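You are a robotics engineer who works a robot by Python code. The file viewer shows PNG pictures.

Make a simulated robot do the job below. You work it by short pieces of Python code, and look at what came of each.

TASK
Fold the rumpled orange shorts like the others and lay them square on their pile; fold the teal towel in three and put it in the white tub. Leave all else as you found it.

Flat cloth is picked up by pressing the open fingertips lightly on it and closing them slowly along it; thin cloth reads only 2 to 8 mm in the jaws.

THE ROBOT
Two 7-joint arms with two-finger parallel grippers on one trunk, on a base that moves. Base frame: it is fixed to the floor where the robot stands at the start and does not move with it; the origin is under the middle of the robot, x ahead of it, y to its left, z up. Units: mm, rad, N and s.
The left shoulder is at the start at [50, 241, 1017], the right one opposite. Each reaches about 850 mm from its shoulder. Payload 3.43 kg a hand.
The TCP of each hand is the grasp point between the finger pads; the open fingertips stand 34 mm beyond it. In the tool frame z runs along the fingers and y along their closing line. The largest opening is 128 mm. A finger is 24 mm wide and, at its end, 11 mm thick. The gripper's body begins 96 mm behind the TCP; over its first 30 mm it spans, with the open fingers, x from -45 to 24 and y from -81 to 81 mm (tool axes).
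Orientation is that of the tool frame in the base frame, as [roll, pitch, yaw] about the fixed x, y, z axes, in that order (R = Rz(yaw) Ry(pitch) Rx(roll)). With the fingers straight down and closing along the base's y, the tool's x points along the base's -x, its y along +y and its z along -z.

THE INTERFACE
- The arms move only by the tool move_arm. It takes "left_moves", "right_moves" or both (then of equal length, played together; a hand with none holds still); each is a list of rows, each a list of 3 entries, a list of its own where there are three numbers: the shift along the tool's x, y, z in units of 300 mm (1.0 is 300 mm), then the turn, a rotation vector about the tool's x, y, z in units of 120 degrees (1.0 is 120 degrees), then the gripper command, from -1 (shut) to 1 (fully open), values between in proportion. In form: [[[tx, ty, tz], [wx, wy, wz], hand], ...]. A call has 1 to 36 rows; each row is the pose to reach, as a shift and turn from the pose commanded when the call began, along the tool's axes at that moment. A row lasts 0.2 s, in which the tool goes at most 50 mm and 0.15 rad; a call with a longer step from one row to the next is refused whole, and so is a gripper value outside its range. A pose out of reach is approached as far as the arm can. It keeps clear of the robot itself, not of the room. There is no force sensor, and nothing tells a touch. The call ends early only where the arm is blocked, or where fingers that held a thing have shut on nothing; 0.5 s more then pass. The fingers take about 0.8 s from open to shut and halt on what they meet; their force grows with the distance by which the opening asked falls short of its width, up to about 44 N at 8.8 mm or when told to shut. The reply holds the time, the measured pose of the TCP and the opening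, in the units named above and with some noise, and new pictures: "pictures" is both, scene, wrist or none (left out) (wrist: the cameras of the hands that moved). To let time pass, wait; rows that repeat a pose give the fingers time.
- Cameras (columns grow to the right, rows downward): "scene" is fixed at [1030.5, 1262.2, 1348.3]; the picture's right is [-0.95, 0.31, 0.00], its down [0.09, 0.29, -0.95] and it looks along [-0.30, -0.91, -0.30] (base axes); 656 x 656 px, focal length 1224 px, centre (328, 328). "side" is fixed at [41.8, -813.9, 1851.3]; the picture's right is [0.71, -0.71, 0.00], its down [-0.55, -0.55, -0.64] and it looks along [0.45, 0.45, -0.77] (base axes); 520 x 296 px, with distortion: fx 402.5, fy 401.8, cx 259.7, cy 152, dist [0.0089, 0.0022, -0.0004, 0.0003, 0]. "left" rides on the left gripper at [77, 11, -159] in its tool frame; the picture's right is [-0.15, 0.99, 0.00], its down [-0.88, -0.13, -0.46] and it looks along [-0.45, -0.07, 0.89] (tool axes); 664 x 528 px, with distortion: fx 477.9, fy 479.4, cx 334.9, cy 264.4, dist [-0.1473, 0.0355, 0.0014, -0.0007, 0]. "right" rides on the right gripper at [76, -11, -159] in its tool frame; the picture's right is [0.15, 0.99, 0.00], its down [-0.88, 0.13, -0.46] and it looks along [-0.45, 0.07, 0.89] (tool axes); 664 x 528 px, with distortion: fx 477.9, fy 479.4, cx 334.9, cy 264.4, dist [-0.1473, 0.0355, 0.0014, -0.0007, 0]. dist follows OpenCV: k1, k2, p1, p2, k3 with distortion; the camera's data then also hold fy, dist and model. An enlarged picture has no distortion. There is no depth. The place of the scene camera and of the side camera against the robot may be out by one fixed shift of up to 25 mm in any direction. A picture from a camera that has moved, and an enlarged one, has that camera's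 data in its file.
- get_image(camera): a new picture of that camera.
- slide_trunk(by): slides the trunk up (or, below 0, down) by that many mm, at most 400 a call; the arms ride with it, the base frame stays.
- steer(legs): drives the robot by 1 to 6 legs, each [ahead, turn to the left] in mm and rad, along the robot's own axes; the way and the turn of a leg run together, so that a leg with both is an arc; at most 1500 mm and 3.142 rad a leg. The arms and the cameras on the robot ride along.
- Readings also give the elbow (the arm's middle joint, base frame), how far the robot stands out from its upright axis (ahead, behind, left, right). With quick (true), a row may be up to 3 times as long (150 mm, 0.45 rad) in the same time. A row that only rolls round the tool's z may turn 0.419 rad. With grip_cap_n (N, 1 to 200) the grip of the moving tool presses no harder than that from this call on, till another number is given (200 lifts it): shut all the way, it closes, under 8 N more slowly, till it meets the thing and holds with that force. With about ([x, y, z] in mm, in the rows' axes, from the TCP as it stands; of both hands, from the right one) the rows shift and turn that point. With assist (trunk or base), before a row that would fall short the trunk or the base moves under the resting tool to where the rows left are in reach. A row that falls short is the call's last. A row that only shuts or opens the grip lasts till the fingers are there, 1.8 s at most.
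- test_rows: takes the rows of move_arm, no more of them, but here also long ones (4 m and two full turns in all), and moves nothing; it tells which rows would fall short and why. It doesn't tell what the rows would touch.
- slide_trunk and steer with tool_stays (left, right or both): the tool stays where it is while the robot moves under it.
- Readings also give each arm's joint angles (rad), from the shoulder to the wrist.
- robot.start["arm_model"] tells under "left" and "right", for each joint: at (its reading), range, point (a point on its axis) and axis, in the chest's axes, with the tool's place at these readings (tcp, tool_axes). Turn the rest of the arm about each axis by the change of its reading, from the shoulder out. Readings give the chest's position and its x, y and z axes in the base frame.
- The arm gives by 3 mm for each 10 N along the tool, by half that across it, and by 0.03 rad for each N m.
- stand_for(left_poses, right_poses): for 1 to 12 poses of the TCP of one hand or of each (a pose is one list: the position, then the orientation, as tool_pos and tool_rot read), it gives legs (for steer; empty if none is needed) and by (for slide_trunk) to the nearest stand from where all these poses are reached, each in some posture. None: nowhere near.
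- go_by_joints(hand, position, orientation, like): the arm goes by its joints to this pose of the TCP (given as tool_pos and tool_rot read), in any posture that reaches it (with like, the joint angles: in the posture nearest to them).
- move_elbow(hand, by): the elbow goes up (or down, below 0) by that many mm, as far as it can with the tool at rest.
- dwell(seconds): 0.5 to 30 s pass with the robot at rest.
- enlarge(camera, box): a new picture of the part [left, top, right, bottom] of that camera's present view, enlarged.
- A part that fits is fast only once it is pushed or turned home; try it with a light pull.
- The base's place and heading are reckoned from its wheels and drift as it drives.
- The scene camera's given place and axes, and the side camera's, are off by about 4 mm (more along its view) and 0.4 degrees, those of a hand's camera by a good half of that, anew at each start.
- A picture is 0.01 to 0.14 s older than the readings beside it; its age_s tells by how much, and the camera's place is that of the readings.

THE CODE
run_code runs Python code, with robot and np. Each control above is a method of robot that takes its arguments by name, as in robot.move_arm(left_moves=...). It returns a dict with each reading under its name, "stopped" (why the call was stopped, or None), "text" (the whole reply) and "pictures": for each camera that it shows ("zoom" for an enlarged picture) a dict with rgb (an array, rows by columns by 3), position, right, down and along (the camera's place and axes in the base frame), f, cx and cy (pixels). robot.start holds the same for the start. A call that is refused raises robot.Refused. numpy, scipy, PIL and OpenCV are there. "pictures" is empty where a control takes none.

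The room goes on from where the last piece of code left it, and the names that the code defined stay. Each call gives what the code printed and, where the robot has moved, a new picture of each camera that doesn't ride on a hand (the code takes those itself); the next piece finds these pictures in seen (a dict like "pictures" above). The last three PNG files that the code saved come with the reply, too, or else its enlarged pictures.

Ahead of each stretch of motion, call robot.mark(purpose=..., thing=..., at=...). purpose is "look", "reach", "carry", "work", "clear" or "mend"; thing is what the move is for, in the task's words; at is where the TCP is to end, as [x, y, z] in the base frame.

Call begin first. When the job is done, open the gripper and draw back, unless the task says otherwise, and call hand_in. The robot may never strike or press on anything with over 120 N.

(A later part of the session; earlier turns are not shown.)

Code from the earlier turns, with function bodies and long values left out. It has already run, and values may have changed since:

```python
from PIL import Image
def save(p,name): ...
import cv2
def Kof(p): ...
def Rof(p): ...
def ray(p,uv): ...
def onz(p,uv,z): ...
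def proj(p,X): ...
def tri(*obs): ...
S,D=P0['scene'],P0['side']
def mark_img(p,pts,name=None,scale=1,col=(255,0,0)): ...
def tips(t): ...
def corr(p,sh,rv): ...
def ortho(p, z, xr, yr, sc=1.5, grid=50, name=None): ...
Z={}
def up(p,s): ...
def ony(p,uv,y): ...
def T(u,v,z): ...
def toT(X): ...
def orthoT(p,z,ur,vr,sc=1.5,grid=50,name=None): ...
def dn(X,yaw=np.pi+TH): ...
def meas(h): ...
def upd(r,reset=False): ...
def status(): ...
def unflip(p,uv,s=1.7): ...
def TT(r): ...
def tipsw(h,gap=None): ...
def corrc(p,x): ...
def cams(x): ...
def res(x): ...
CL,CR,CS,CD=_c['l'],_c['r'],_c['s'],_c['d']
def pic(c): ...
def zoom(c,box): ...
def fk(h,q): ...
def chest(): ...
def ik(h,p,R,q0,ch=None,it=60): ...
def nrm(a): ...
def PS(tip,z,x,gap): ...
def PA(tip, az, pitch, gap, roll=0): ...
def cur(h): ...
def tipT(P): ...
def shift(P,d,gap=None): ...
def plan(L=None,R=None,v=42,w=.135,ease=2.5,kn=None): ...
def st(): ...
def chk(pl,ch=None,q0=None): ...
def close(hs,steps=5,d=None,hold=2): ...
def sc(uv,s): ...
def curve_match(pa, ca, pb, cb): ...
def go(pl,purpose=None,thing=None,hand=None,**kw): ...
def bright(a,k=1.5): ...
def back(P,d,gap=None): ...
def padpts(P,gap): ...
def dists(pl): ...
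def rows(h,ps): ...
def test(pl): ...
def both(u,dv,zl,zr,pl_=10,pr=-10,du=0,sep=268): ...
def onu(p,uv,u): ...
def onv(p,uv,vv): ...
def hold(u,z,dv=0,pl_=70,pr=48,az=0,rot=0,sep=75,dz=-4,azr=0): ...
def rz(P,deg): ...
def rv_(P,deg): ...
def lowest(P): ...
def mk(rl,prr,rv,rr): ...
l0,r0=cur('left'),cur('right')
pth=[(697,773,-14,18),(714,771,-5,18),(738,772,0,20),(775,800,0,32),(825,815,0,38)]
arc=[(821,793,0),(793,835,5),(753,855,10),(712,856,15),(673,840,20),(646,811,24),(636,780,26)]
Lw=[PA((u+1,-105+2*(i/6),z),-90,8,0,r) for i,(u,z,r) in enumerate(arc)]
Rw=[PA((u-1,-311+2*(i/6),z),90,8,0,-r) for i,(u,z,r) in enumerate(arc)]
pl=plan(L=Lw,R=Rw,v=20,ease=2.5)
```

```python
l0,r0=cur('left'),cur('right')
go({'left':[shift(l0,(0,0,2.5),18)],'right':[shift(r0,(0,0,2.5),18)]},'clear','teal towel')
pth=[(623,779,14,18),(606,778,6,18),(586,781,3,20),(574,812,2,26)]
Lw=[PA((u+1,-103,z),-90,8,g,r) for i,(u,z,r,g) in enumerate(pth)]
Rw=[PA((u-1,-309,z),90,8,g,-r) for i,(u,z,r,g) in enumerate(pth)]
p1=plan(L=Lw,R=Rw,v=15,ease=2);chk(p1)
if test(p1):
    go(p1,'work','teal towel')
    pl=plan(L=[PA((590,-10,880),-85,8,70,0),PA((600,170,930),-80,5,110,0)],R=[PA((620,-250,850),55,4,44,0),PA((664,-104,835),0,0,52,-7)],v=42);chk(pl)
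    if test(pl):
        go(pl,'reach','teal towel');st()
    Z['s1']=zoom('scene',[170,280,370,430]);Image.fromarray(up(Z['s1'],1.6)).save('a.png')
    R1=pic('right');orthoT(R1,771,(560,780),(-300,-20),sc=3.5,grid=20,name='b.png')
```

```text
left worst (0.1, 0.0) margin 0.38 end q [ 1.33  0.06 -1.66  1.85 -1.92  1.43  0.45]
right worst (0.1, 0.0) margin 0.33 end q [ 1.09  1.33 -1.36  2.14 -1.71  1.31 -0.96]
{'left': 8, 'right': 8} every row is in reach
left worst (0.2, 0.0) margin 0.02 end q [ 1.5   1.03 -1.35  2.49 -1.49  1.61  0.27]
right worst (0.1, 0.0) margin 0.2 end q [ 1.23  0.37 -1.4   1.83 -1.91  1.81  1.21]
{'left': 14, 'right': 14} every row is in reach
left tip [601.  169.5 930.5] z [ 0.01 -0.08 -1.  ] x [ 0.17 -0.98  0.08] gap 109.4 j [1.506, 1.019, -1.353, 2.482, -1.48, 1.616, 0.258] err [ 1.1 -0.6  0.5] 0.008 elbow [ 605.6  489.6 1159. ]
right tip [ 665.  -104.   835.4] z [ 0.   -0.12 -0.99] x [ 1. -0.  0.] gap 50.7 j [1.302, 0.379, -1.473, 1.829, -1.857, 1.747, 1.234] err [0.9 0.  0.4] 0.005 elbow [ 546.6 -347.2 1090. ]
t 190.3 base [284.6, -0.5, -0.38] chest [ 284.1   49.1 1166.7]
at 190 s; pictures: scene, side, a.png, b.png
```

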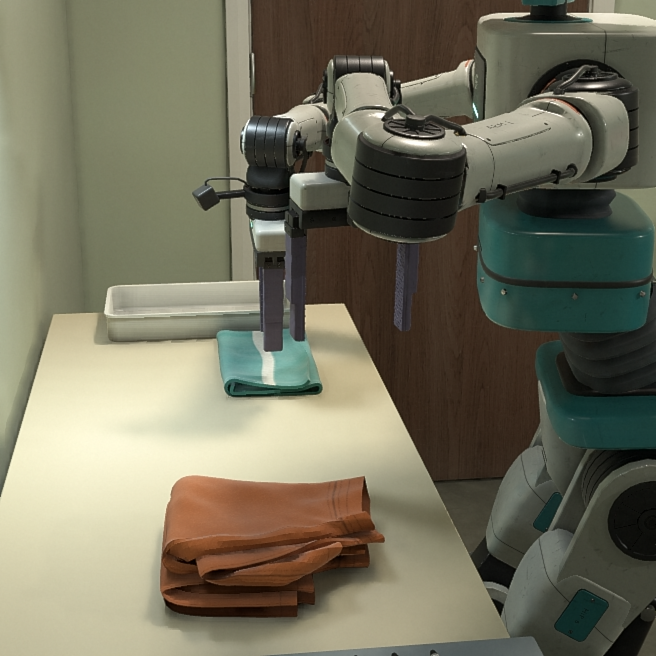

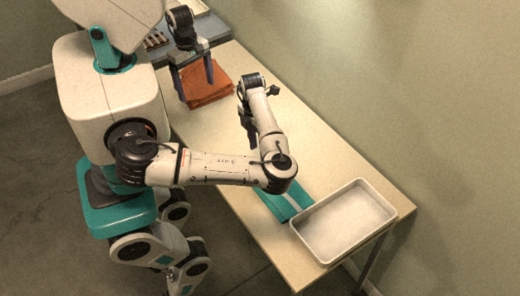

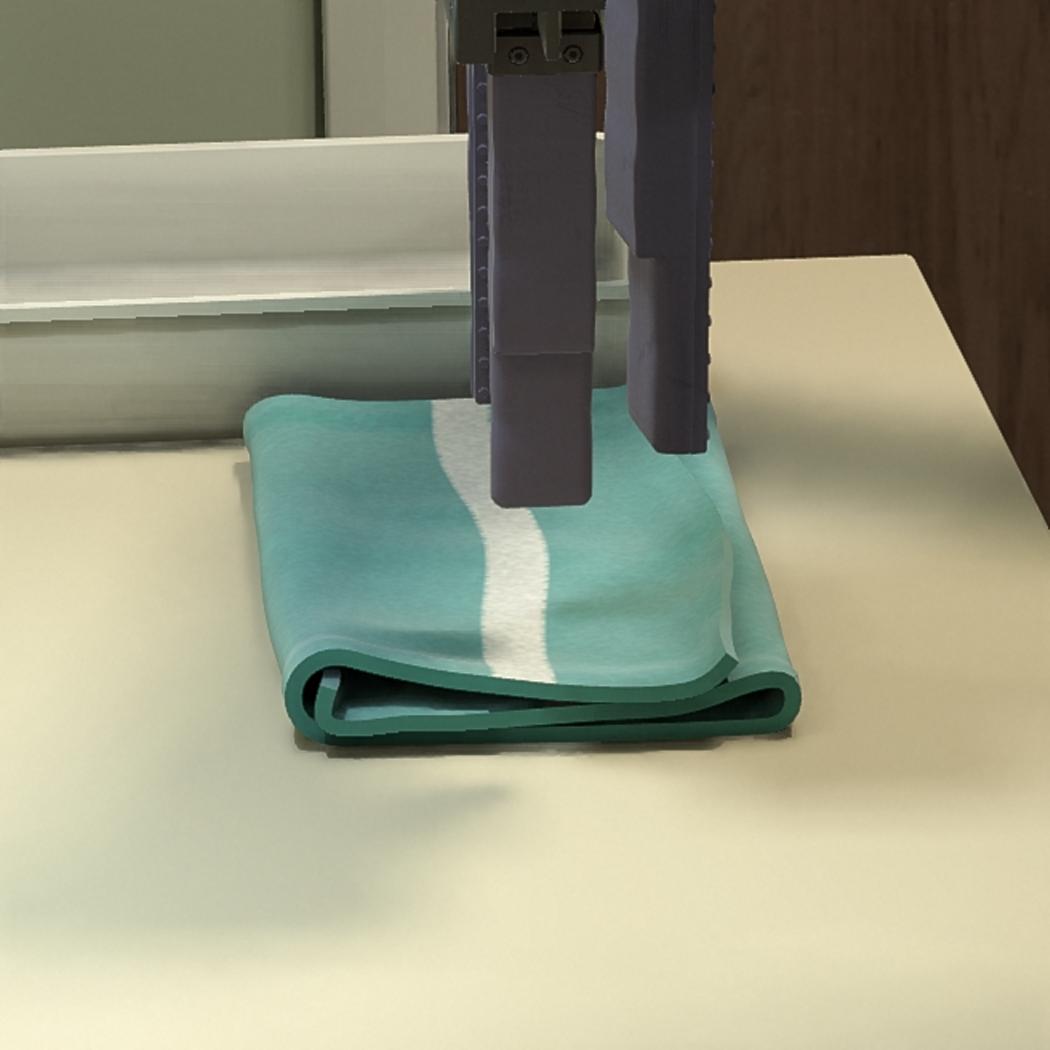

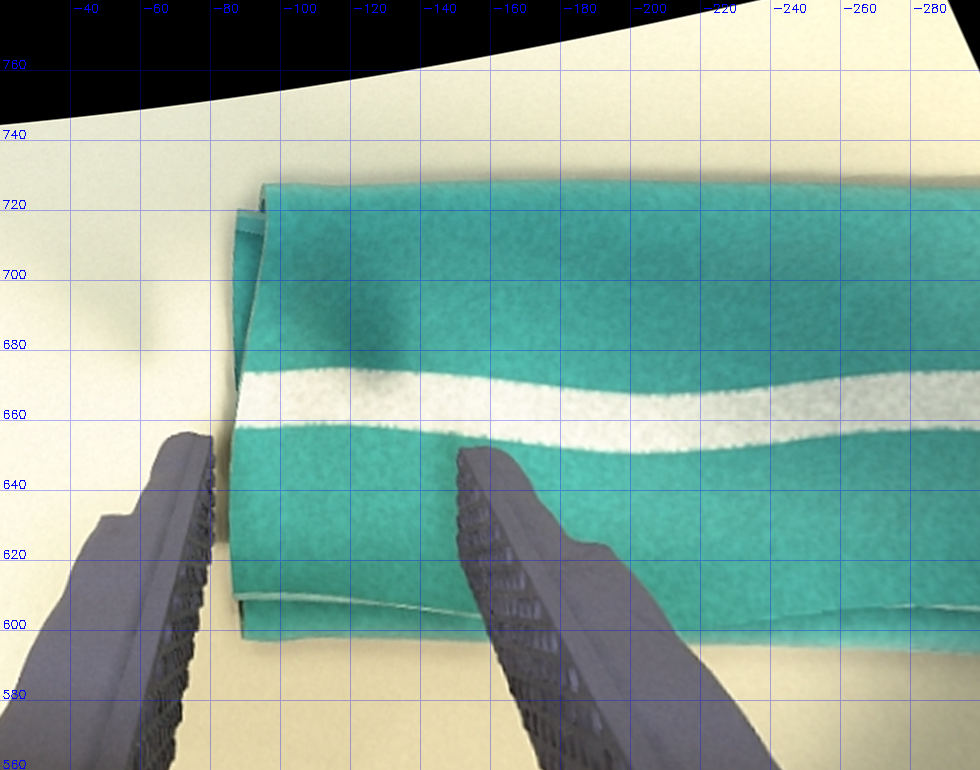

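```python
pl=plan(R=[PA((663,-105,792),0,0,53,-9),PA((663,-105,763),0,0,53,-9)],v=22)
if test(pl):
    go(pl,'reach','teal towel');st()
    sa=zoom('scene',[215,320,335,420])
    go(close(['right'],6,d=(0,-10,2),hold=0));st()
    sb=zoom('scene',[215,320,335,420]);Image.fromarray(np.hstack([sa['rgb'],sb['rgb']])).save('a.png')
    Image.fromarray(up(zoom('right',[210,100,470,320]),1.4)).save('b.png')
    Z['t_d']=zoom('side',[280,170,410,275]);Z['t_s']=zoom('scene',[95,230,310,390])
    Image.fromarray(np.vstack([up(Z['t_d'],2)[:,:1040],cv2.resize(np.asarray(Z['t_s']['rgb']),(1040,1040))[200:800]])).save('c.png')
```

```text
{'right': 5} every row is in reach
left tip [600.5 169.6 930.7] z [ 0.01 -0.08 -1.  ] x [ 0.17 -0.98  0.08] gap 109.4 j [1.506, 1.019, -1.353, 2.482, -1.48, 1.616, 0.26] err [ 0.6 -0.5  0.7] 0.008 elbow [ 605.5  489.6 1160. ]
right tip [ 664.2 -105.2  765.8] z [-0.   -0.16 -0.99] x [ 1. -0.  0.] gap 53.8 j [1.204, 0.346, -1.576, 1.74, -1.988, 1.651, 1.213] err [ 1.2 -0.3  2.8] 0.002 elbow [ 542.5 -335.8 1060.1]
t 191.5 base [284.6, -0.5, -0.38] chest [ 283.5   49.3 1166.9]
left tip [600.4 170.  930.2] z [ 0.01 -0.08 -1.  ] x [ 0.17 -0.98  0.08] gap 109.4 j [1.504, 1.019, -1.353, 2.484, -1.482, 1.616, 0.26] err [ 0.5 -0.1  0.2] 0.009 elbow [ 605.5  489.6 1159. ]
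right tip [ 664.7 -113.3  768. ] z [ 0.   -0.16 -0.99] x [ 1. -0.  0.] gap 8.7 j [1.21, 0.372, -1.574, 1.759, -1.988, 1.649, 1.203] err [1.5 1.7 3. ] 0.004 elbow [ 538.8 -343.6 1062. ]
t 193.1 base [284.6, -0.5, -0.379] chest [ 283.7   49.4 1166.7]
at 193 s; pictures: scene, side, a.png, b.png, c.png
```

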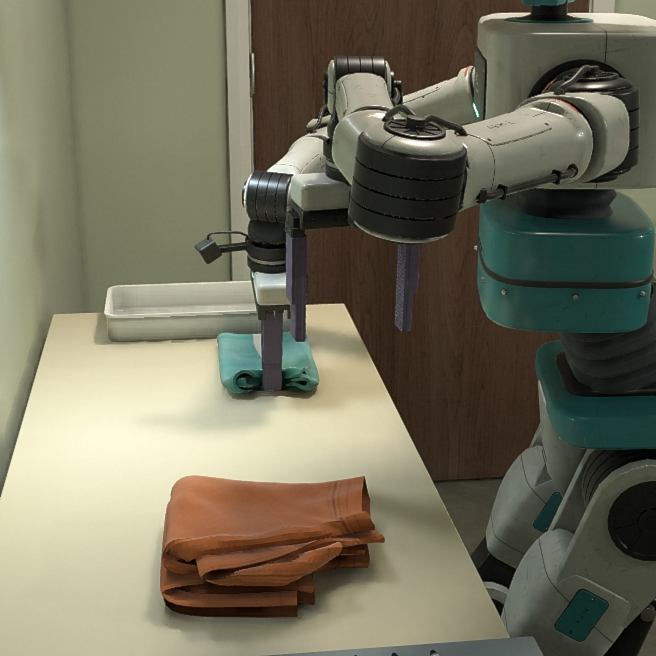

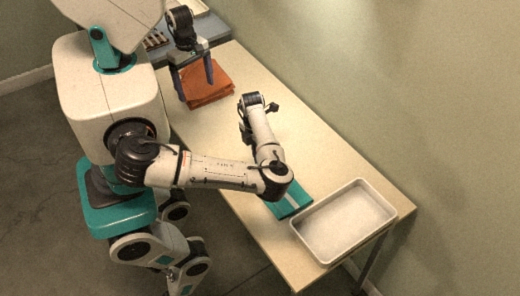

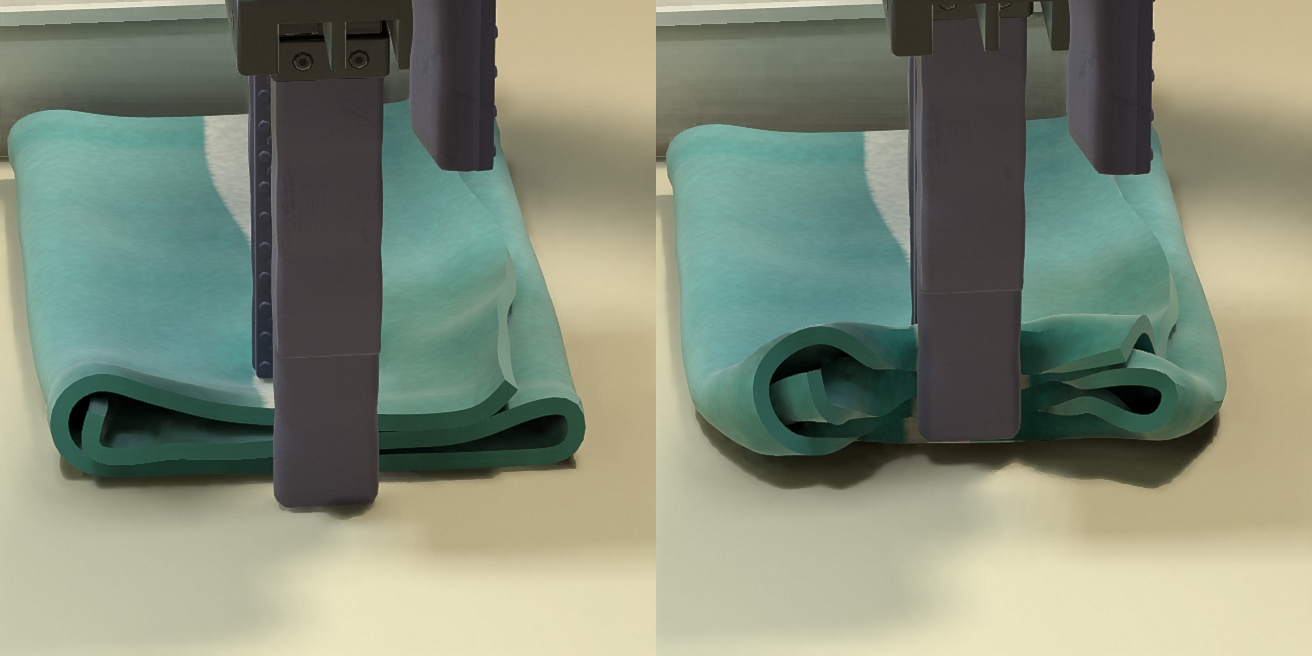

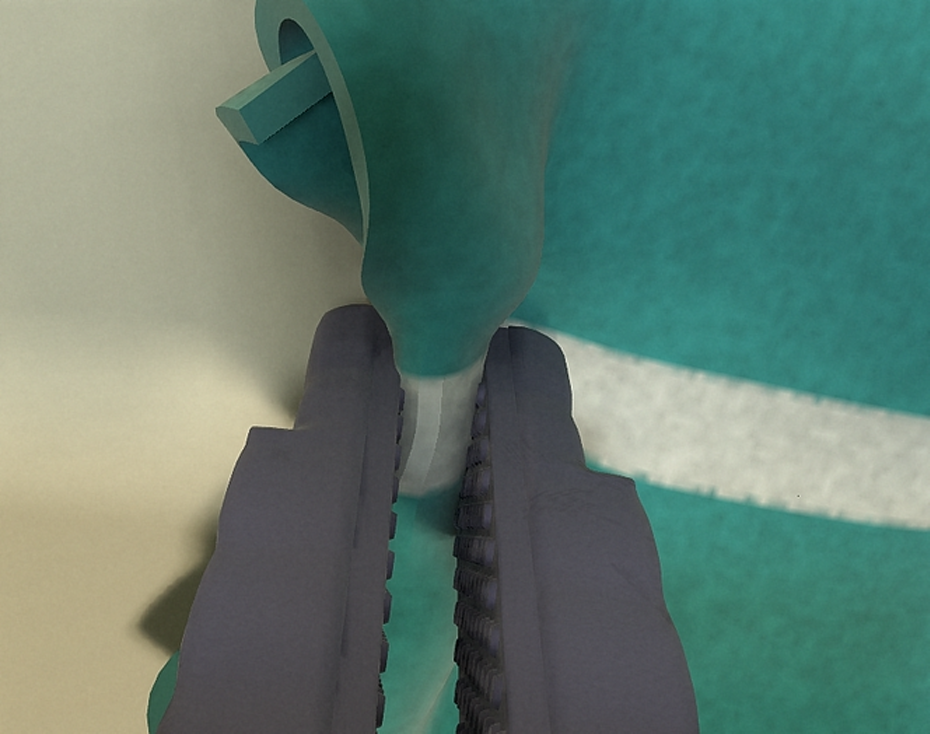

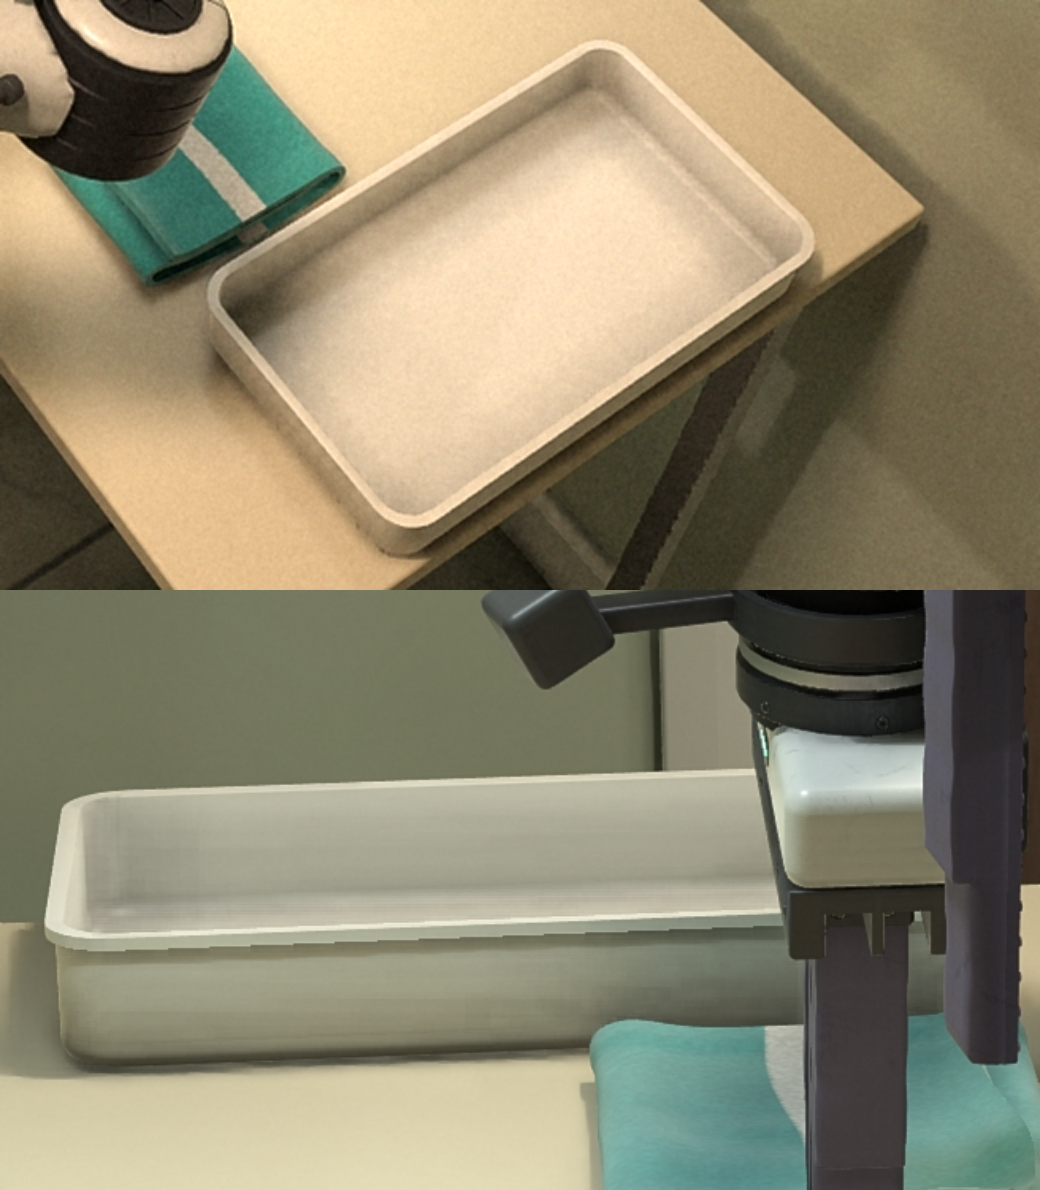

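```python
pl=plan(R=[PA((664,-120,810),0,0,0,-9),PA((666,-165,905),0,0,0,-8),PA((672,-215,1005),5,0,0,-3),PA((690,-235,1060),25,0,0,0)],v=24,ease=2.5)
if test(pl):
    go(pl,'carry','teal towel');st()
    Image.fromarray(up(zoom('scene',[130,140,380,390]),1.5)).save('a.png');save(pic('right'),'r.png')
S0=CS(S)
for z in (800,805,810):
    print(z,'side',[toT(onz(Z['t_d'],sc(q,2),z))[:2].tolist() for q in [(400,150),(700,122),(600,408),(290,428)]],'scene',[toT(onz(S0,q,z))[:2].tolist() for q in [(200,309),(200,282),(105,300),(295,293)]])
ims=[orthoT(p,805,(570,930),(-540,-310),sc=2.2,grid=20) for p in(Z['t_d'],S0)];Image.fromarray(np.hstack(ims)).save('b.png')
```

```text
{'right': 16} every row is in reach
left tip [600.6 169.9 930.1] z [ 0.01 -0.08 -1.  ] x [ 0.17 -0.98  0.08] gap 109.4 j [1.504, 1.019, -1.353, 2.484, -1.482, 1.616, 0.26] err [ 0.8 -0.3  0.1] 0.009 elbow [ 605.5  489.6 1159. ]
right tip [ 690.9 -235.3 1060.6] z [ 0. -0. -1.] x [0.91 0.43 0.  ] gap 8.4 j [1.932, 0.724, -1.539, 1.672, -1.267, 1.808, 0.354] err [ 0.9 -0.2  0.6] 0.003 elbow [ 473.9 -428.5 1254. ]
t 196.6 base [284.6, -0.5, -0.379] chest [ 284.1   49.3 1166.9]
800 side [[747.9, -335.6], [897.5, -416.6], [730.0, -512.3], [593.5, -431.2]] scene [[751.5, -369.0], [746.2, -521.8], [897.7, -438.6], [597.9, -435.3]]
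805 side [[745.3, -337.7], [894.2, -418.3], [727.5, -513.6], [591.6, -432.9]] scene [[751.8, -352.6], [746.6, -504.0], [896.8, -421.5], [599.7, -418.3]]
810 side [[742.6, -339.9], [890.8, -420.1], [724.9, -514.9], [589.7, -434.5]] scene [[752.2, -336.2], [747.1, -486.2], [895.8, -404.5], [601.4, -401.3]]
at 197 s; pictures: scene, side, a.png, r.png, b.png
```

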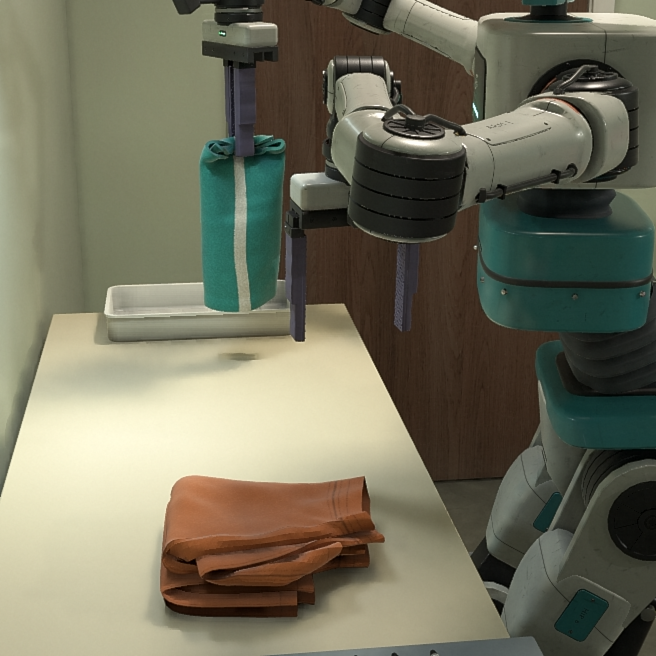

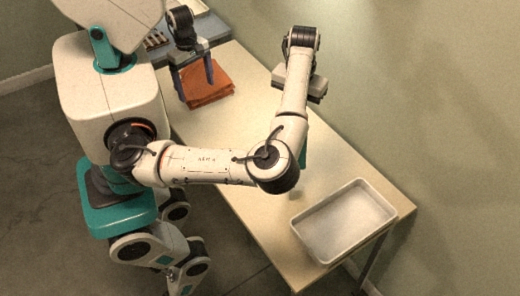

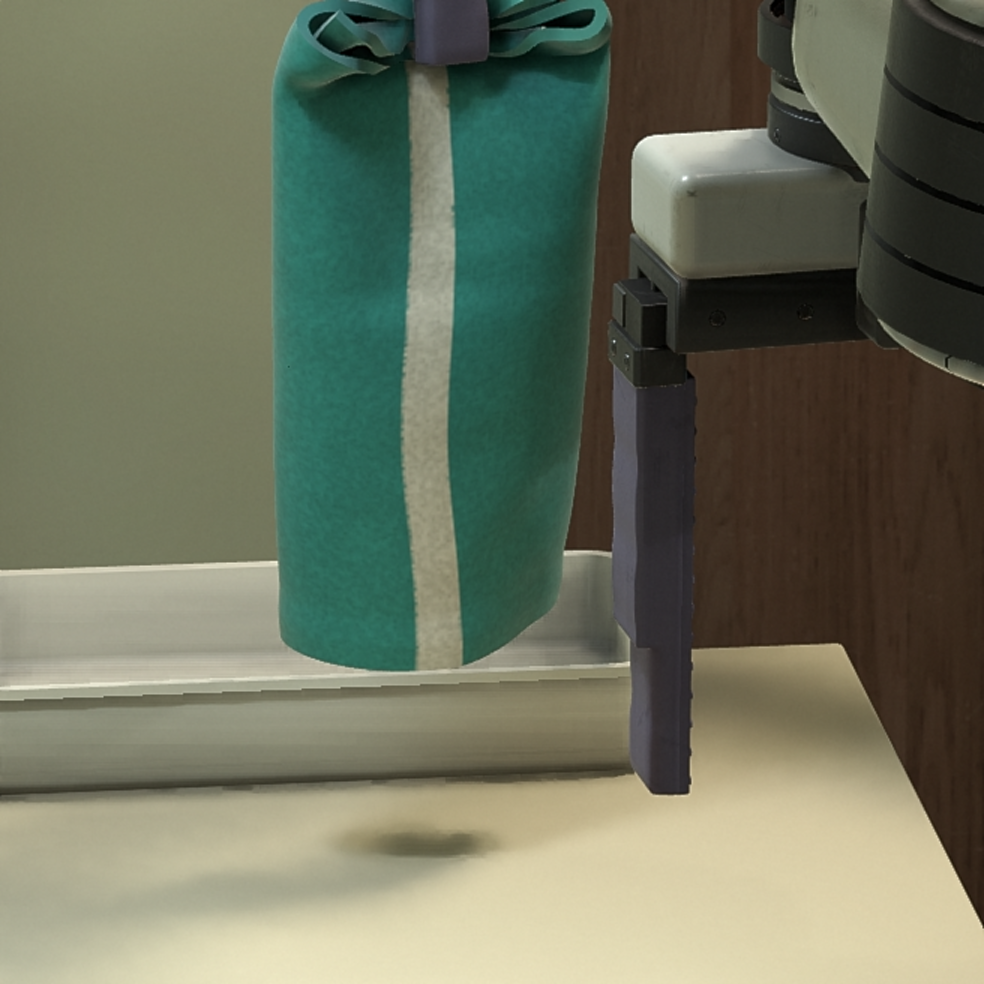

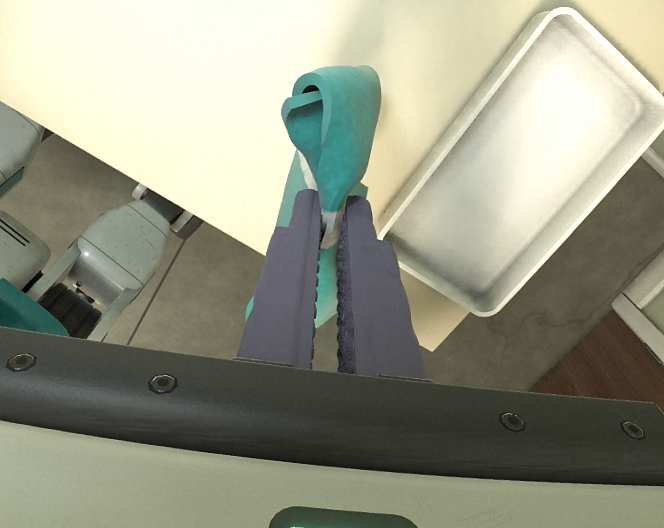

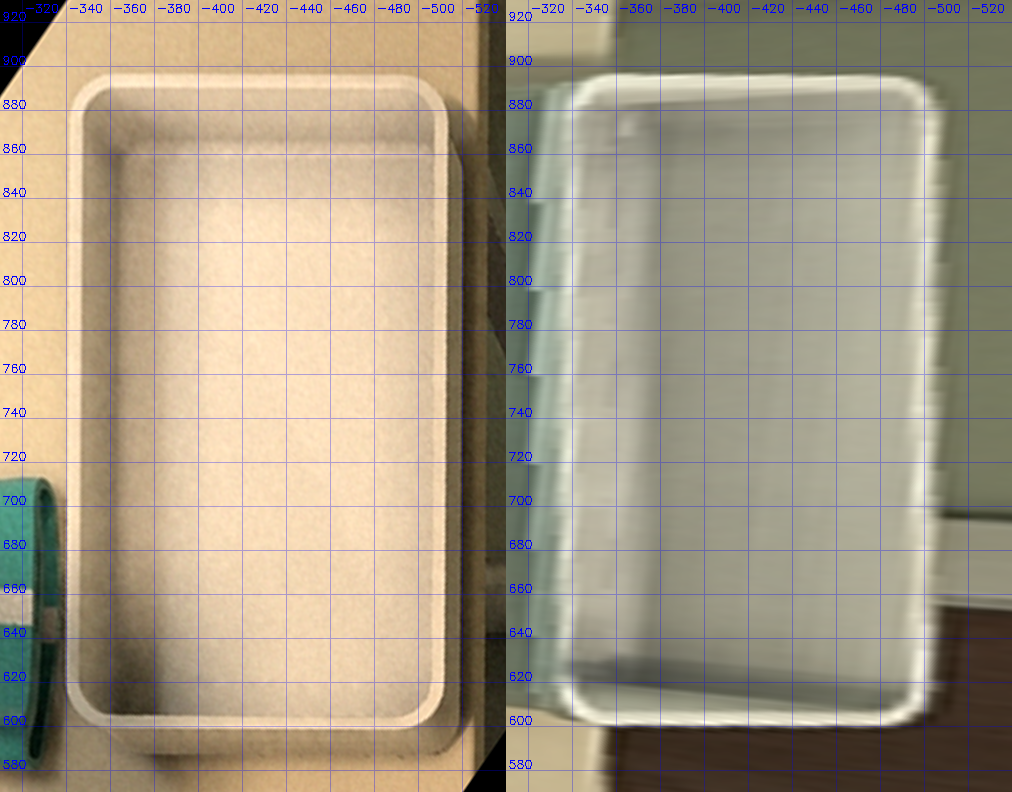

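```python
pl=plan(R=[PA((765,-350,1055),62,0,0,-6),PA((835,-422,1030),88,0,0,-10),PA((846,-426,985),90,0,0,-11)],v=26,w=.1,ease=4);chk(pl)
if test(pl):
    go(pl,'carry','teal towel');st()
    Z['s1']=zoom('scene',[70,150,320,370]);Image.fromarray(up(Z['s1'],1.5)).save('a.png');Z['r1']=pic('right');save(Z['r1'],'r.png')
    Z['d1']=zoom('side',[280,130,420,275]);Image.fromarray(up(Z['d1'],2)).save('b.png')
```

```text
right worst (0.2, 0.001) margin 0.18 end q [ 1.71  0.68 -1.54  0.92 -1.57  1.54 -1.52]
{'right': 16} every row is in reach
left tip [600.7 169.8 930.2] z [ 0.01 -0.08 -1.  ] x [ 0.17 -0.98  0.08] gap 109.4 j [1.504, 1.019, -1.353, 2.484, -1.482, 1.616, 0.26] err [ 0.9 -0.4  0.2] 0.009 elbow [ 605.5  489.6 1159. ]
right tip [ 847.3 -426.4  984.9] z [ 0.19 -0.   -0.98] x [-0.  1. -0.] gap 8.2 j [1.705, 0.674, -1.532, 0.916, -1.573, 1.539, -1.524] err [ 1.2 -0.3 -0.1] 0.003 elbow [ 498.9 -420.9 1202. ]
t 202.8 base [284.6, -0.5, -0.379] chest [ 284.2   49.2 1166.9]
at 203 s; pictures: scene, side, a.png, r.png, b.png
```

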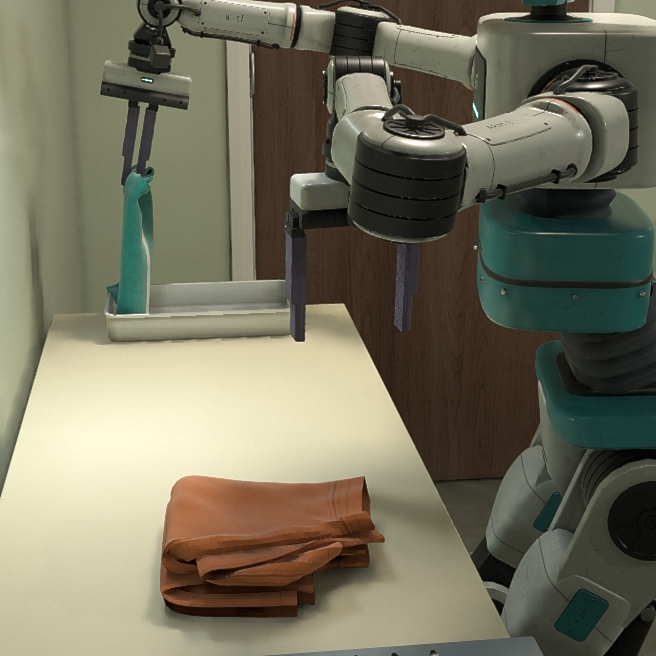

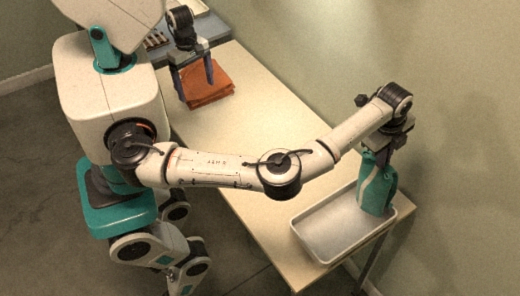

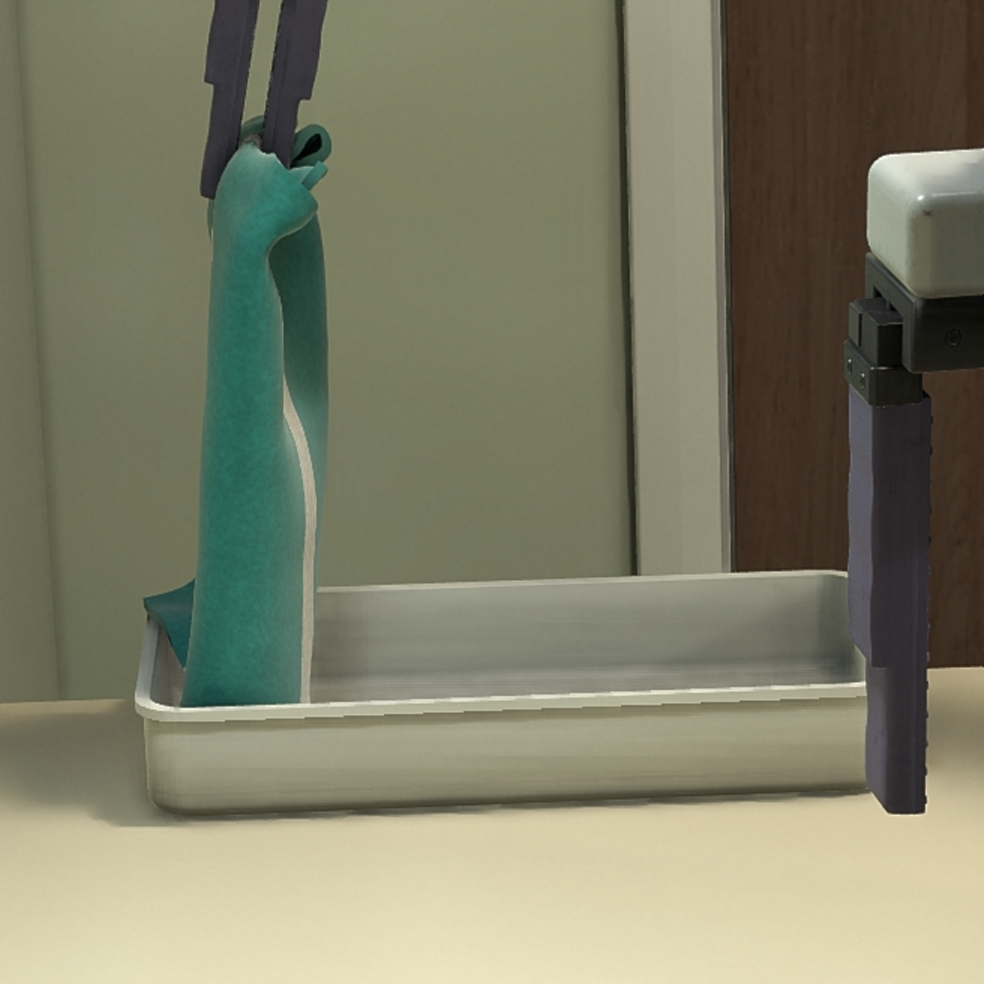

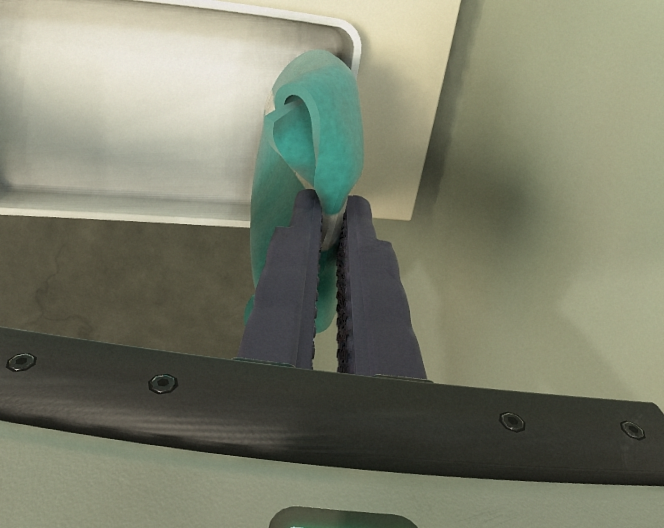

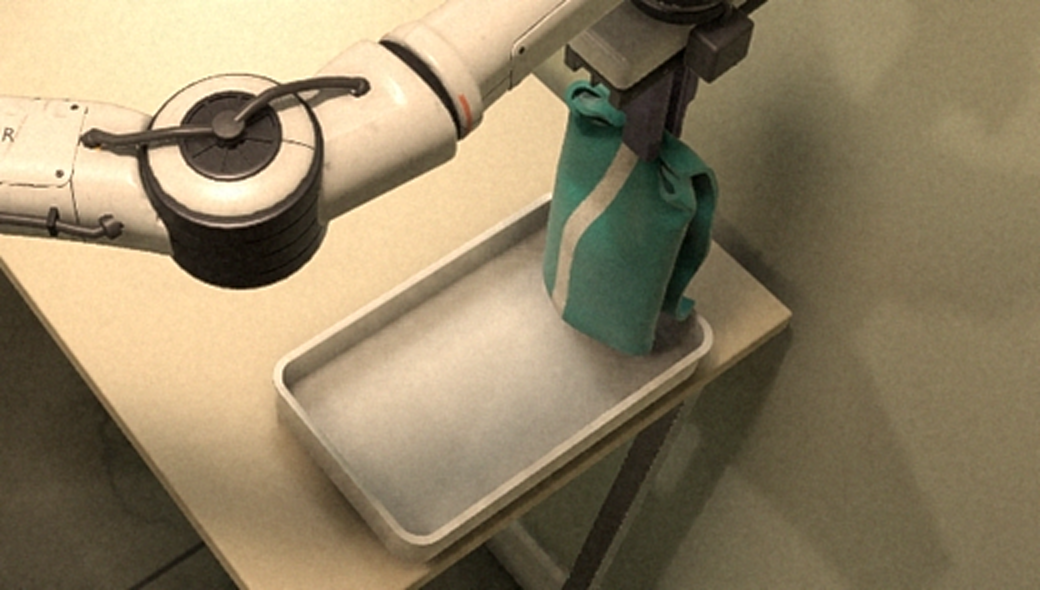

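```python
d1=Z['d1']
for z in (775,785,795): print(z,[toT(onz(d1,sc(q,2),z)).tolist() for q in [(545,290),(562,318),(645,355),(655,350)]])
print(TT(tri((d1,sc((692,302),2)),(Z['s1'],sc((143,600),1.5)))))
print([onv(Z['s1'],sc(q,1.5),v) for q,v in [((312,700),-420),((185,700),-365)]])
```

```text
775 [[834.2, -396.0, 775.0], [827.4, -421.9, 775.0], [856.1, -481.0, 775.0], [865.5, -482.2, 775.0]]
785 [[828.2, -399.6, 785.0], [821.5, -425.2, 785.0], [850.0, -483.8, 785.0], [859.2, -485.0, 785.0]]
795 [[822.3, -403.2, 795.0], [815.6, -428.6, 795.0], [843.8, -486.6, 795.0], [853.0, -487.8, 795.0]]
(array([ 896.7, -478.4,  809.2]), [0.0, 0.0])
[array([ 829.8, -420. ,  781.7]), array([ 877.1, -365. ,  800.6])]
at 203 s; pictures: none, as the robot has not moved
```

```python
pl=plan(R=[PA((866,-425,966),90,0,0,-12),PA((847,-425,940),90,0,0,-15),PA((795,-425,886),90,0,0,-20),PA((738,-425,832),90,0,0,-22),PA((695,-425,800),90,0,0,-20),PA((672,-425,786),90,0,0,-16)],v=18,ease=2.5);chk(pl)
if test(pl):
    go(pl,'carry','teal towel');st()
    Z['s1']=zoom('scene',[90,190,330,370]);Image.fromarray(up(Z['s1'],1.5)).save('a.png');Z['r1']=pic('right');save(Z['r1'],'r.png')
    Z['d1']=zoom('side',[280,160,420,275]);Image.fromarray(up(Z['d1'],2)).save('b.png')
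```

```text
right worst (0.1, 0.0) margin 0.48 end q [ 1.32  1.31 -1.67  1.83 -1.84  1.   -1.17]
{'right': 19} every row is in reach
left tip [600.7 169.8 930.2] z [ 0.01 -0.08 -1.  ] x [ 0.17 -0.98  0.08] gap 109.4 j [1.503, 1.019, -1.356, 2.484, -1.485, 1.614, 0.26] err [ 0.9 -0.4  0.2] 0.009 elbow [ 605.5  489.6 1160. ]
right tip [ 673.3 -425.2  786. ] z [ 0.28  0.   -0.96] x [0. 1. 0.] gap 8.2 j [1.316, 1.304, -1.667, 1.819, -1.833, 0.991, -1.178] err [ 1.2 -0.4  0. ] 0.006 elbow [ 324.  -504.4 1141. ]
t 207.6 base [284.6, -0.5, -0.379] chest [ 284.1   49.2 1168. ]
at 208 s; pictures: scene, side, a.png, r.png, b.png
```

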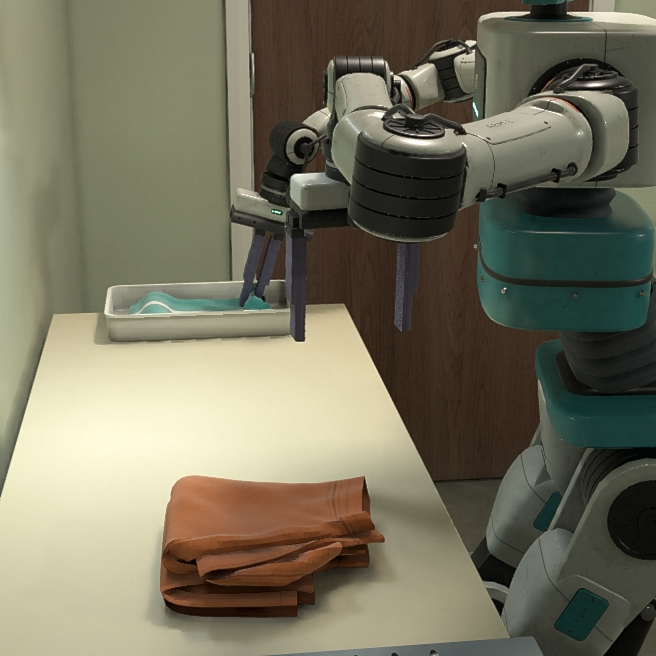

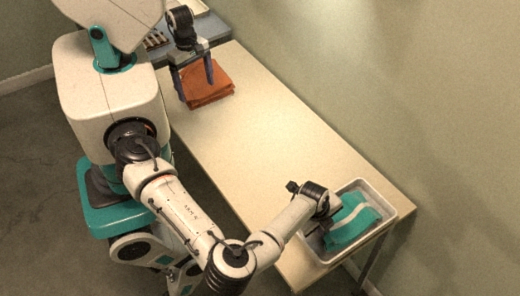

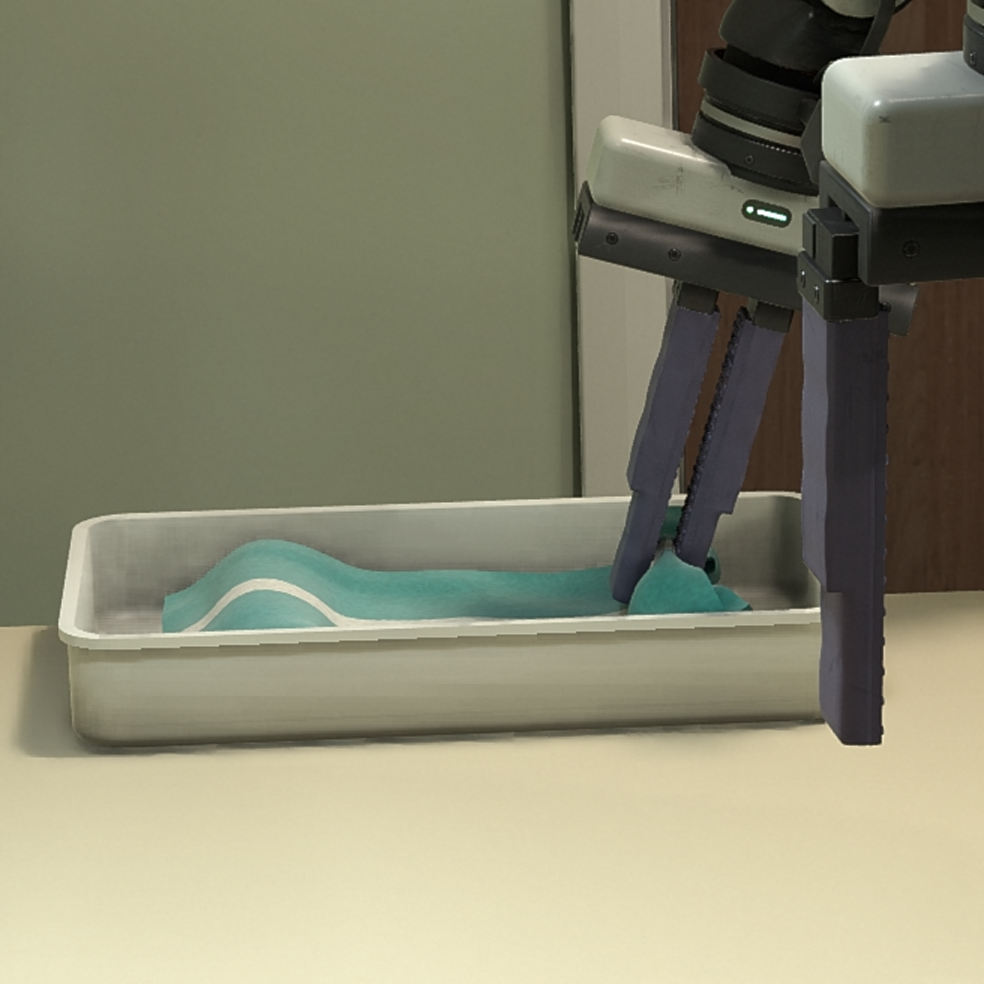

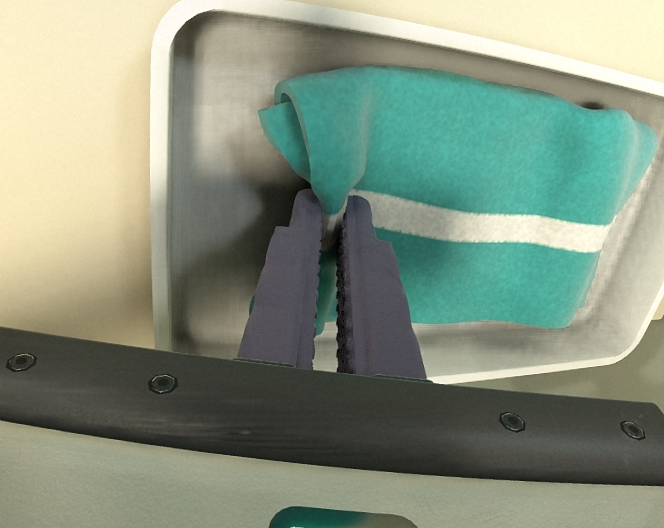

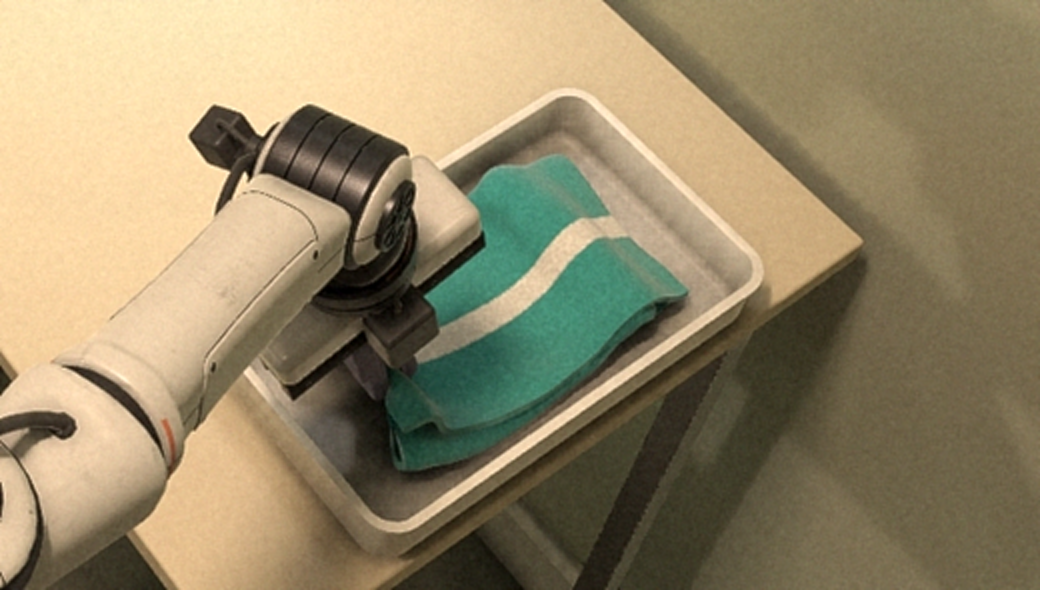

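```python
st()
p=pic('right'); save(p,'r0.png')
import inspect
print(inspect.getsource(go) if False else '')
z=zoom('side',(330,150,450,270))
print(type(z))
```

```text
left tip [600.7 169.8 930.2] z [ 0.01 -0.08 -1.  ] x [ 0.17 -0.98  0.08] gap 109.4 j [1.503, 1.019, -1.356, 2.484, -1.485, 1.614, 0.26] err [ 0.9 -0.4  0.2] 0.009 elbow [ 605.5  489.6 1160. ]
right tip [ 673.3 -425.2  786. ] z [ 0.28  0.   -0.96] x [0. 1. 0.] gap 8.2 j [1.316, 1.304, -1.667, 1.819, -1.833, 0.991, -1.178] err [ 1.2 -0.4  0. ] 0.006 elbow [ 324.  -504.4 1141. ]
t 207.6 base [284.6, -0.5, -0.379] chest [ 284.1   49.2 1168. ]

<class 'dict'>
at 208 s; pictures: r0.png
```

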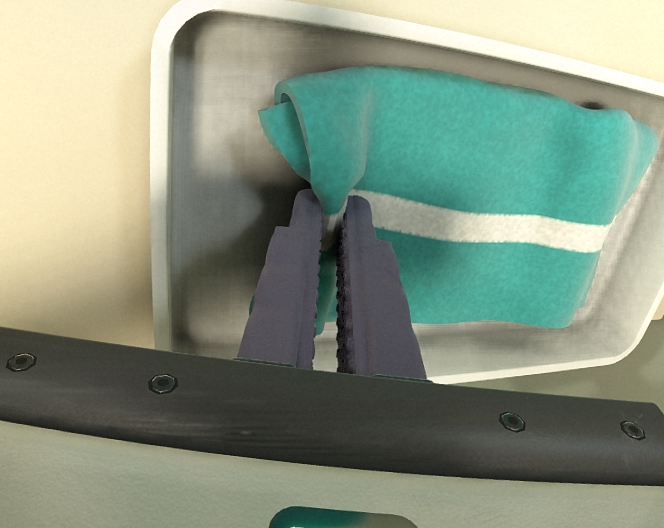

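```python
p=pic('side'); save(up(p,2) if False else p,'s0.png')
p2=pic('scene'); save(p2,'c0.png')
import inspect
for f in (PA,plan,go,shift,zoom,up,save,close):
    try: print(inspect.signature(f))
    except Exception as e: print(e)
```

```text
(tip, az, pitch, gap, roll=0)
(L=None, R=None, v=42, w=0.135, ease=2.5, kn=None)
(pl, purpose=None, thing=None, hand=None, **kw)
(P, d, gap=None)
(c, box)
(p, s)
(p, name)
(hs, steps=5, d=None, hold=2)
at 208 s; pictures: s0.png, c0.png
```

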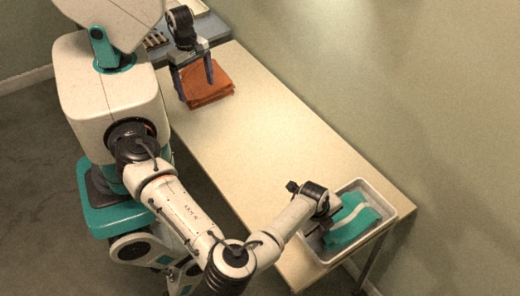

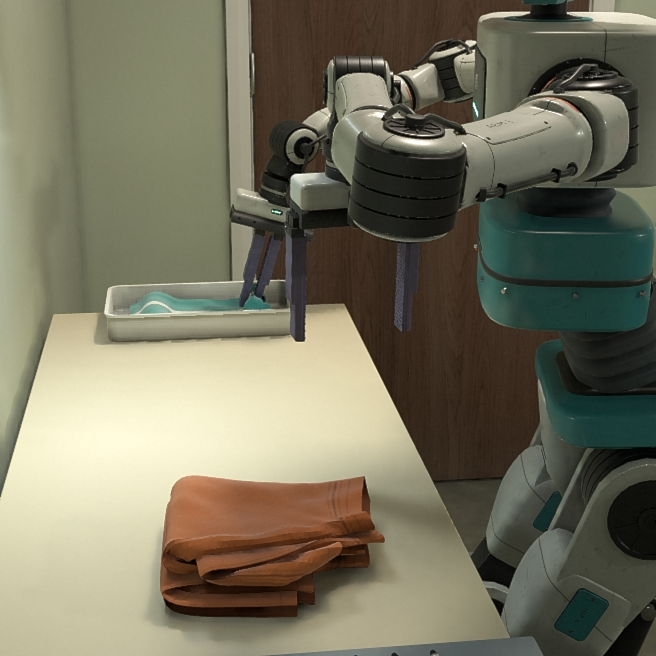

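```python
z=zoom('scene',(95,235,305,355)); save(z,'z0.png')
z2=zoom('side',(295,170,405,280)); save(z2,'z1.png')
```

```text
at 208 s; pictures: z0.png, z1.png
```

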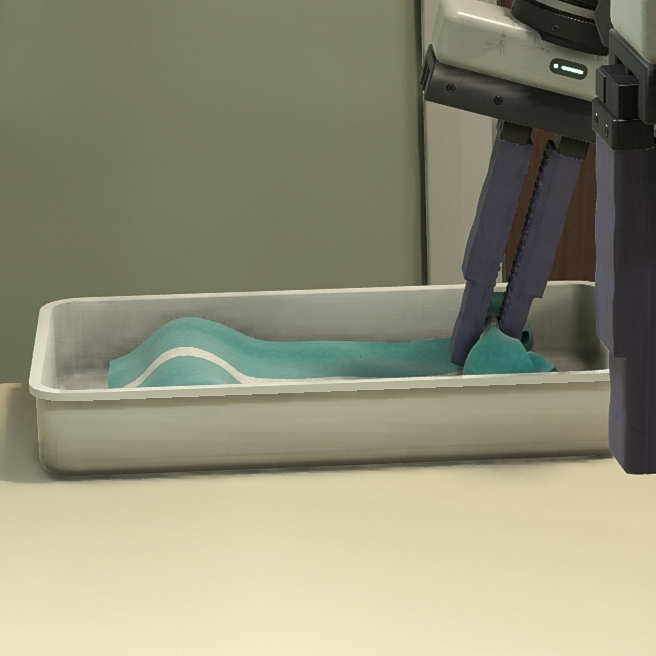

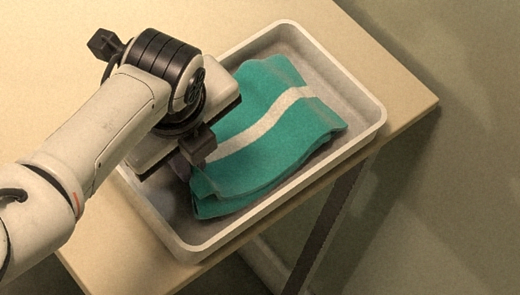

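```python
pl=plan(R=[PA((657,-425,784),90,0,0,-12)],v=8)
print(test(pl))
go(pl,'carry','teal towel')
st()
p=pic('right'); save(p,'r0.png')
z=zoom('scene',(95,235,305,355)); save(z,'z0.png')
z2=zoom('side',(295,170,405,280)); save(z2,'z1.png')
```

```text
{'right': 4} every row is in reach
True
left tip [600.7 169.8 930.2] z [ 0.01 -0.08 -1.  ] x [ 0.17 -0.98  0.08] gap 109.4 j [1.503, 1.019, -1.356, 2.484, -1.485, 1.614, 0.26] err [ 0.9 -0.4  0.2] 0.009 elbow [ 605.5  489.6 1160. ]
right tip [ 658.1 -425.6  784.1] z [ 0.21  0.   -0.98] x [-0.  1.  0.] gap 8.0 j [1.323, 1.297, -1.665, 1.813, -1.799, 1.066, -1.197] err [ 1.  -0.7  0. ] 0.005 elbow [ 325.9 -504.  1141. ]
t 208.9 base [284.6, -0.5, -0.379] chest [ 284.2   49.2 1168. ]
at 209 s; pictures: scene, side, r0.png, z0.png, z1.png
```

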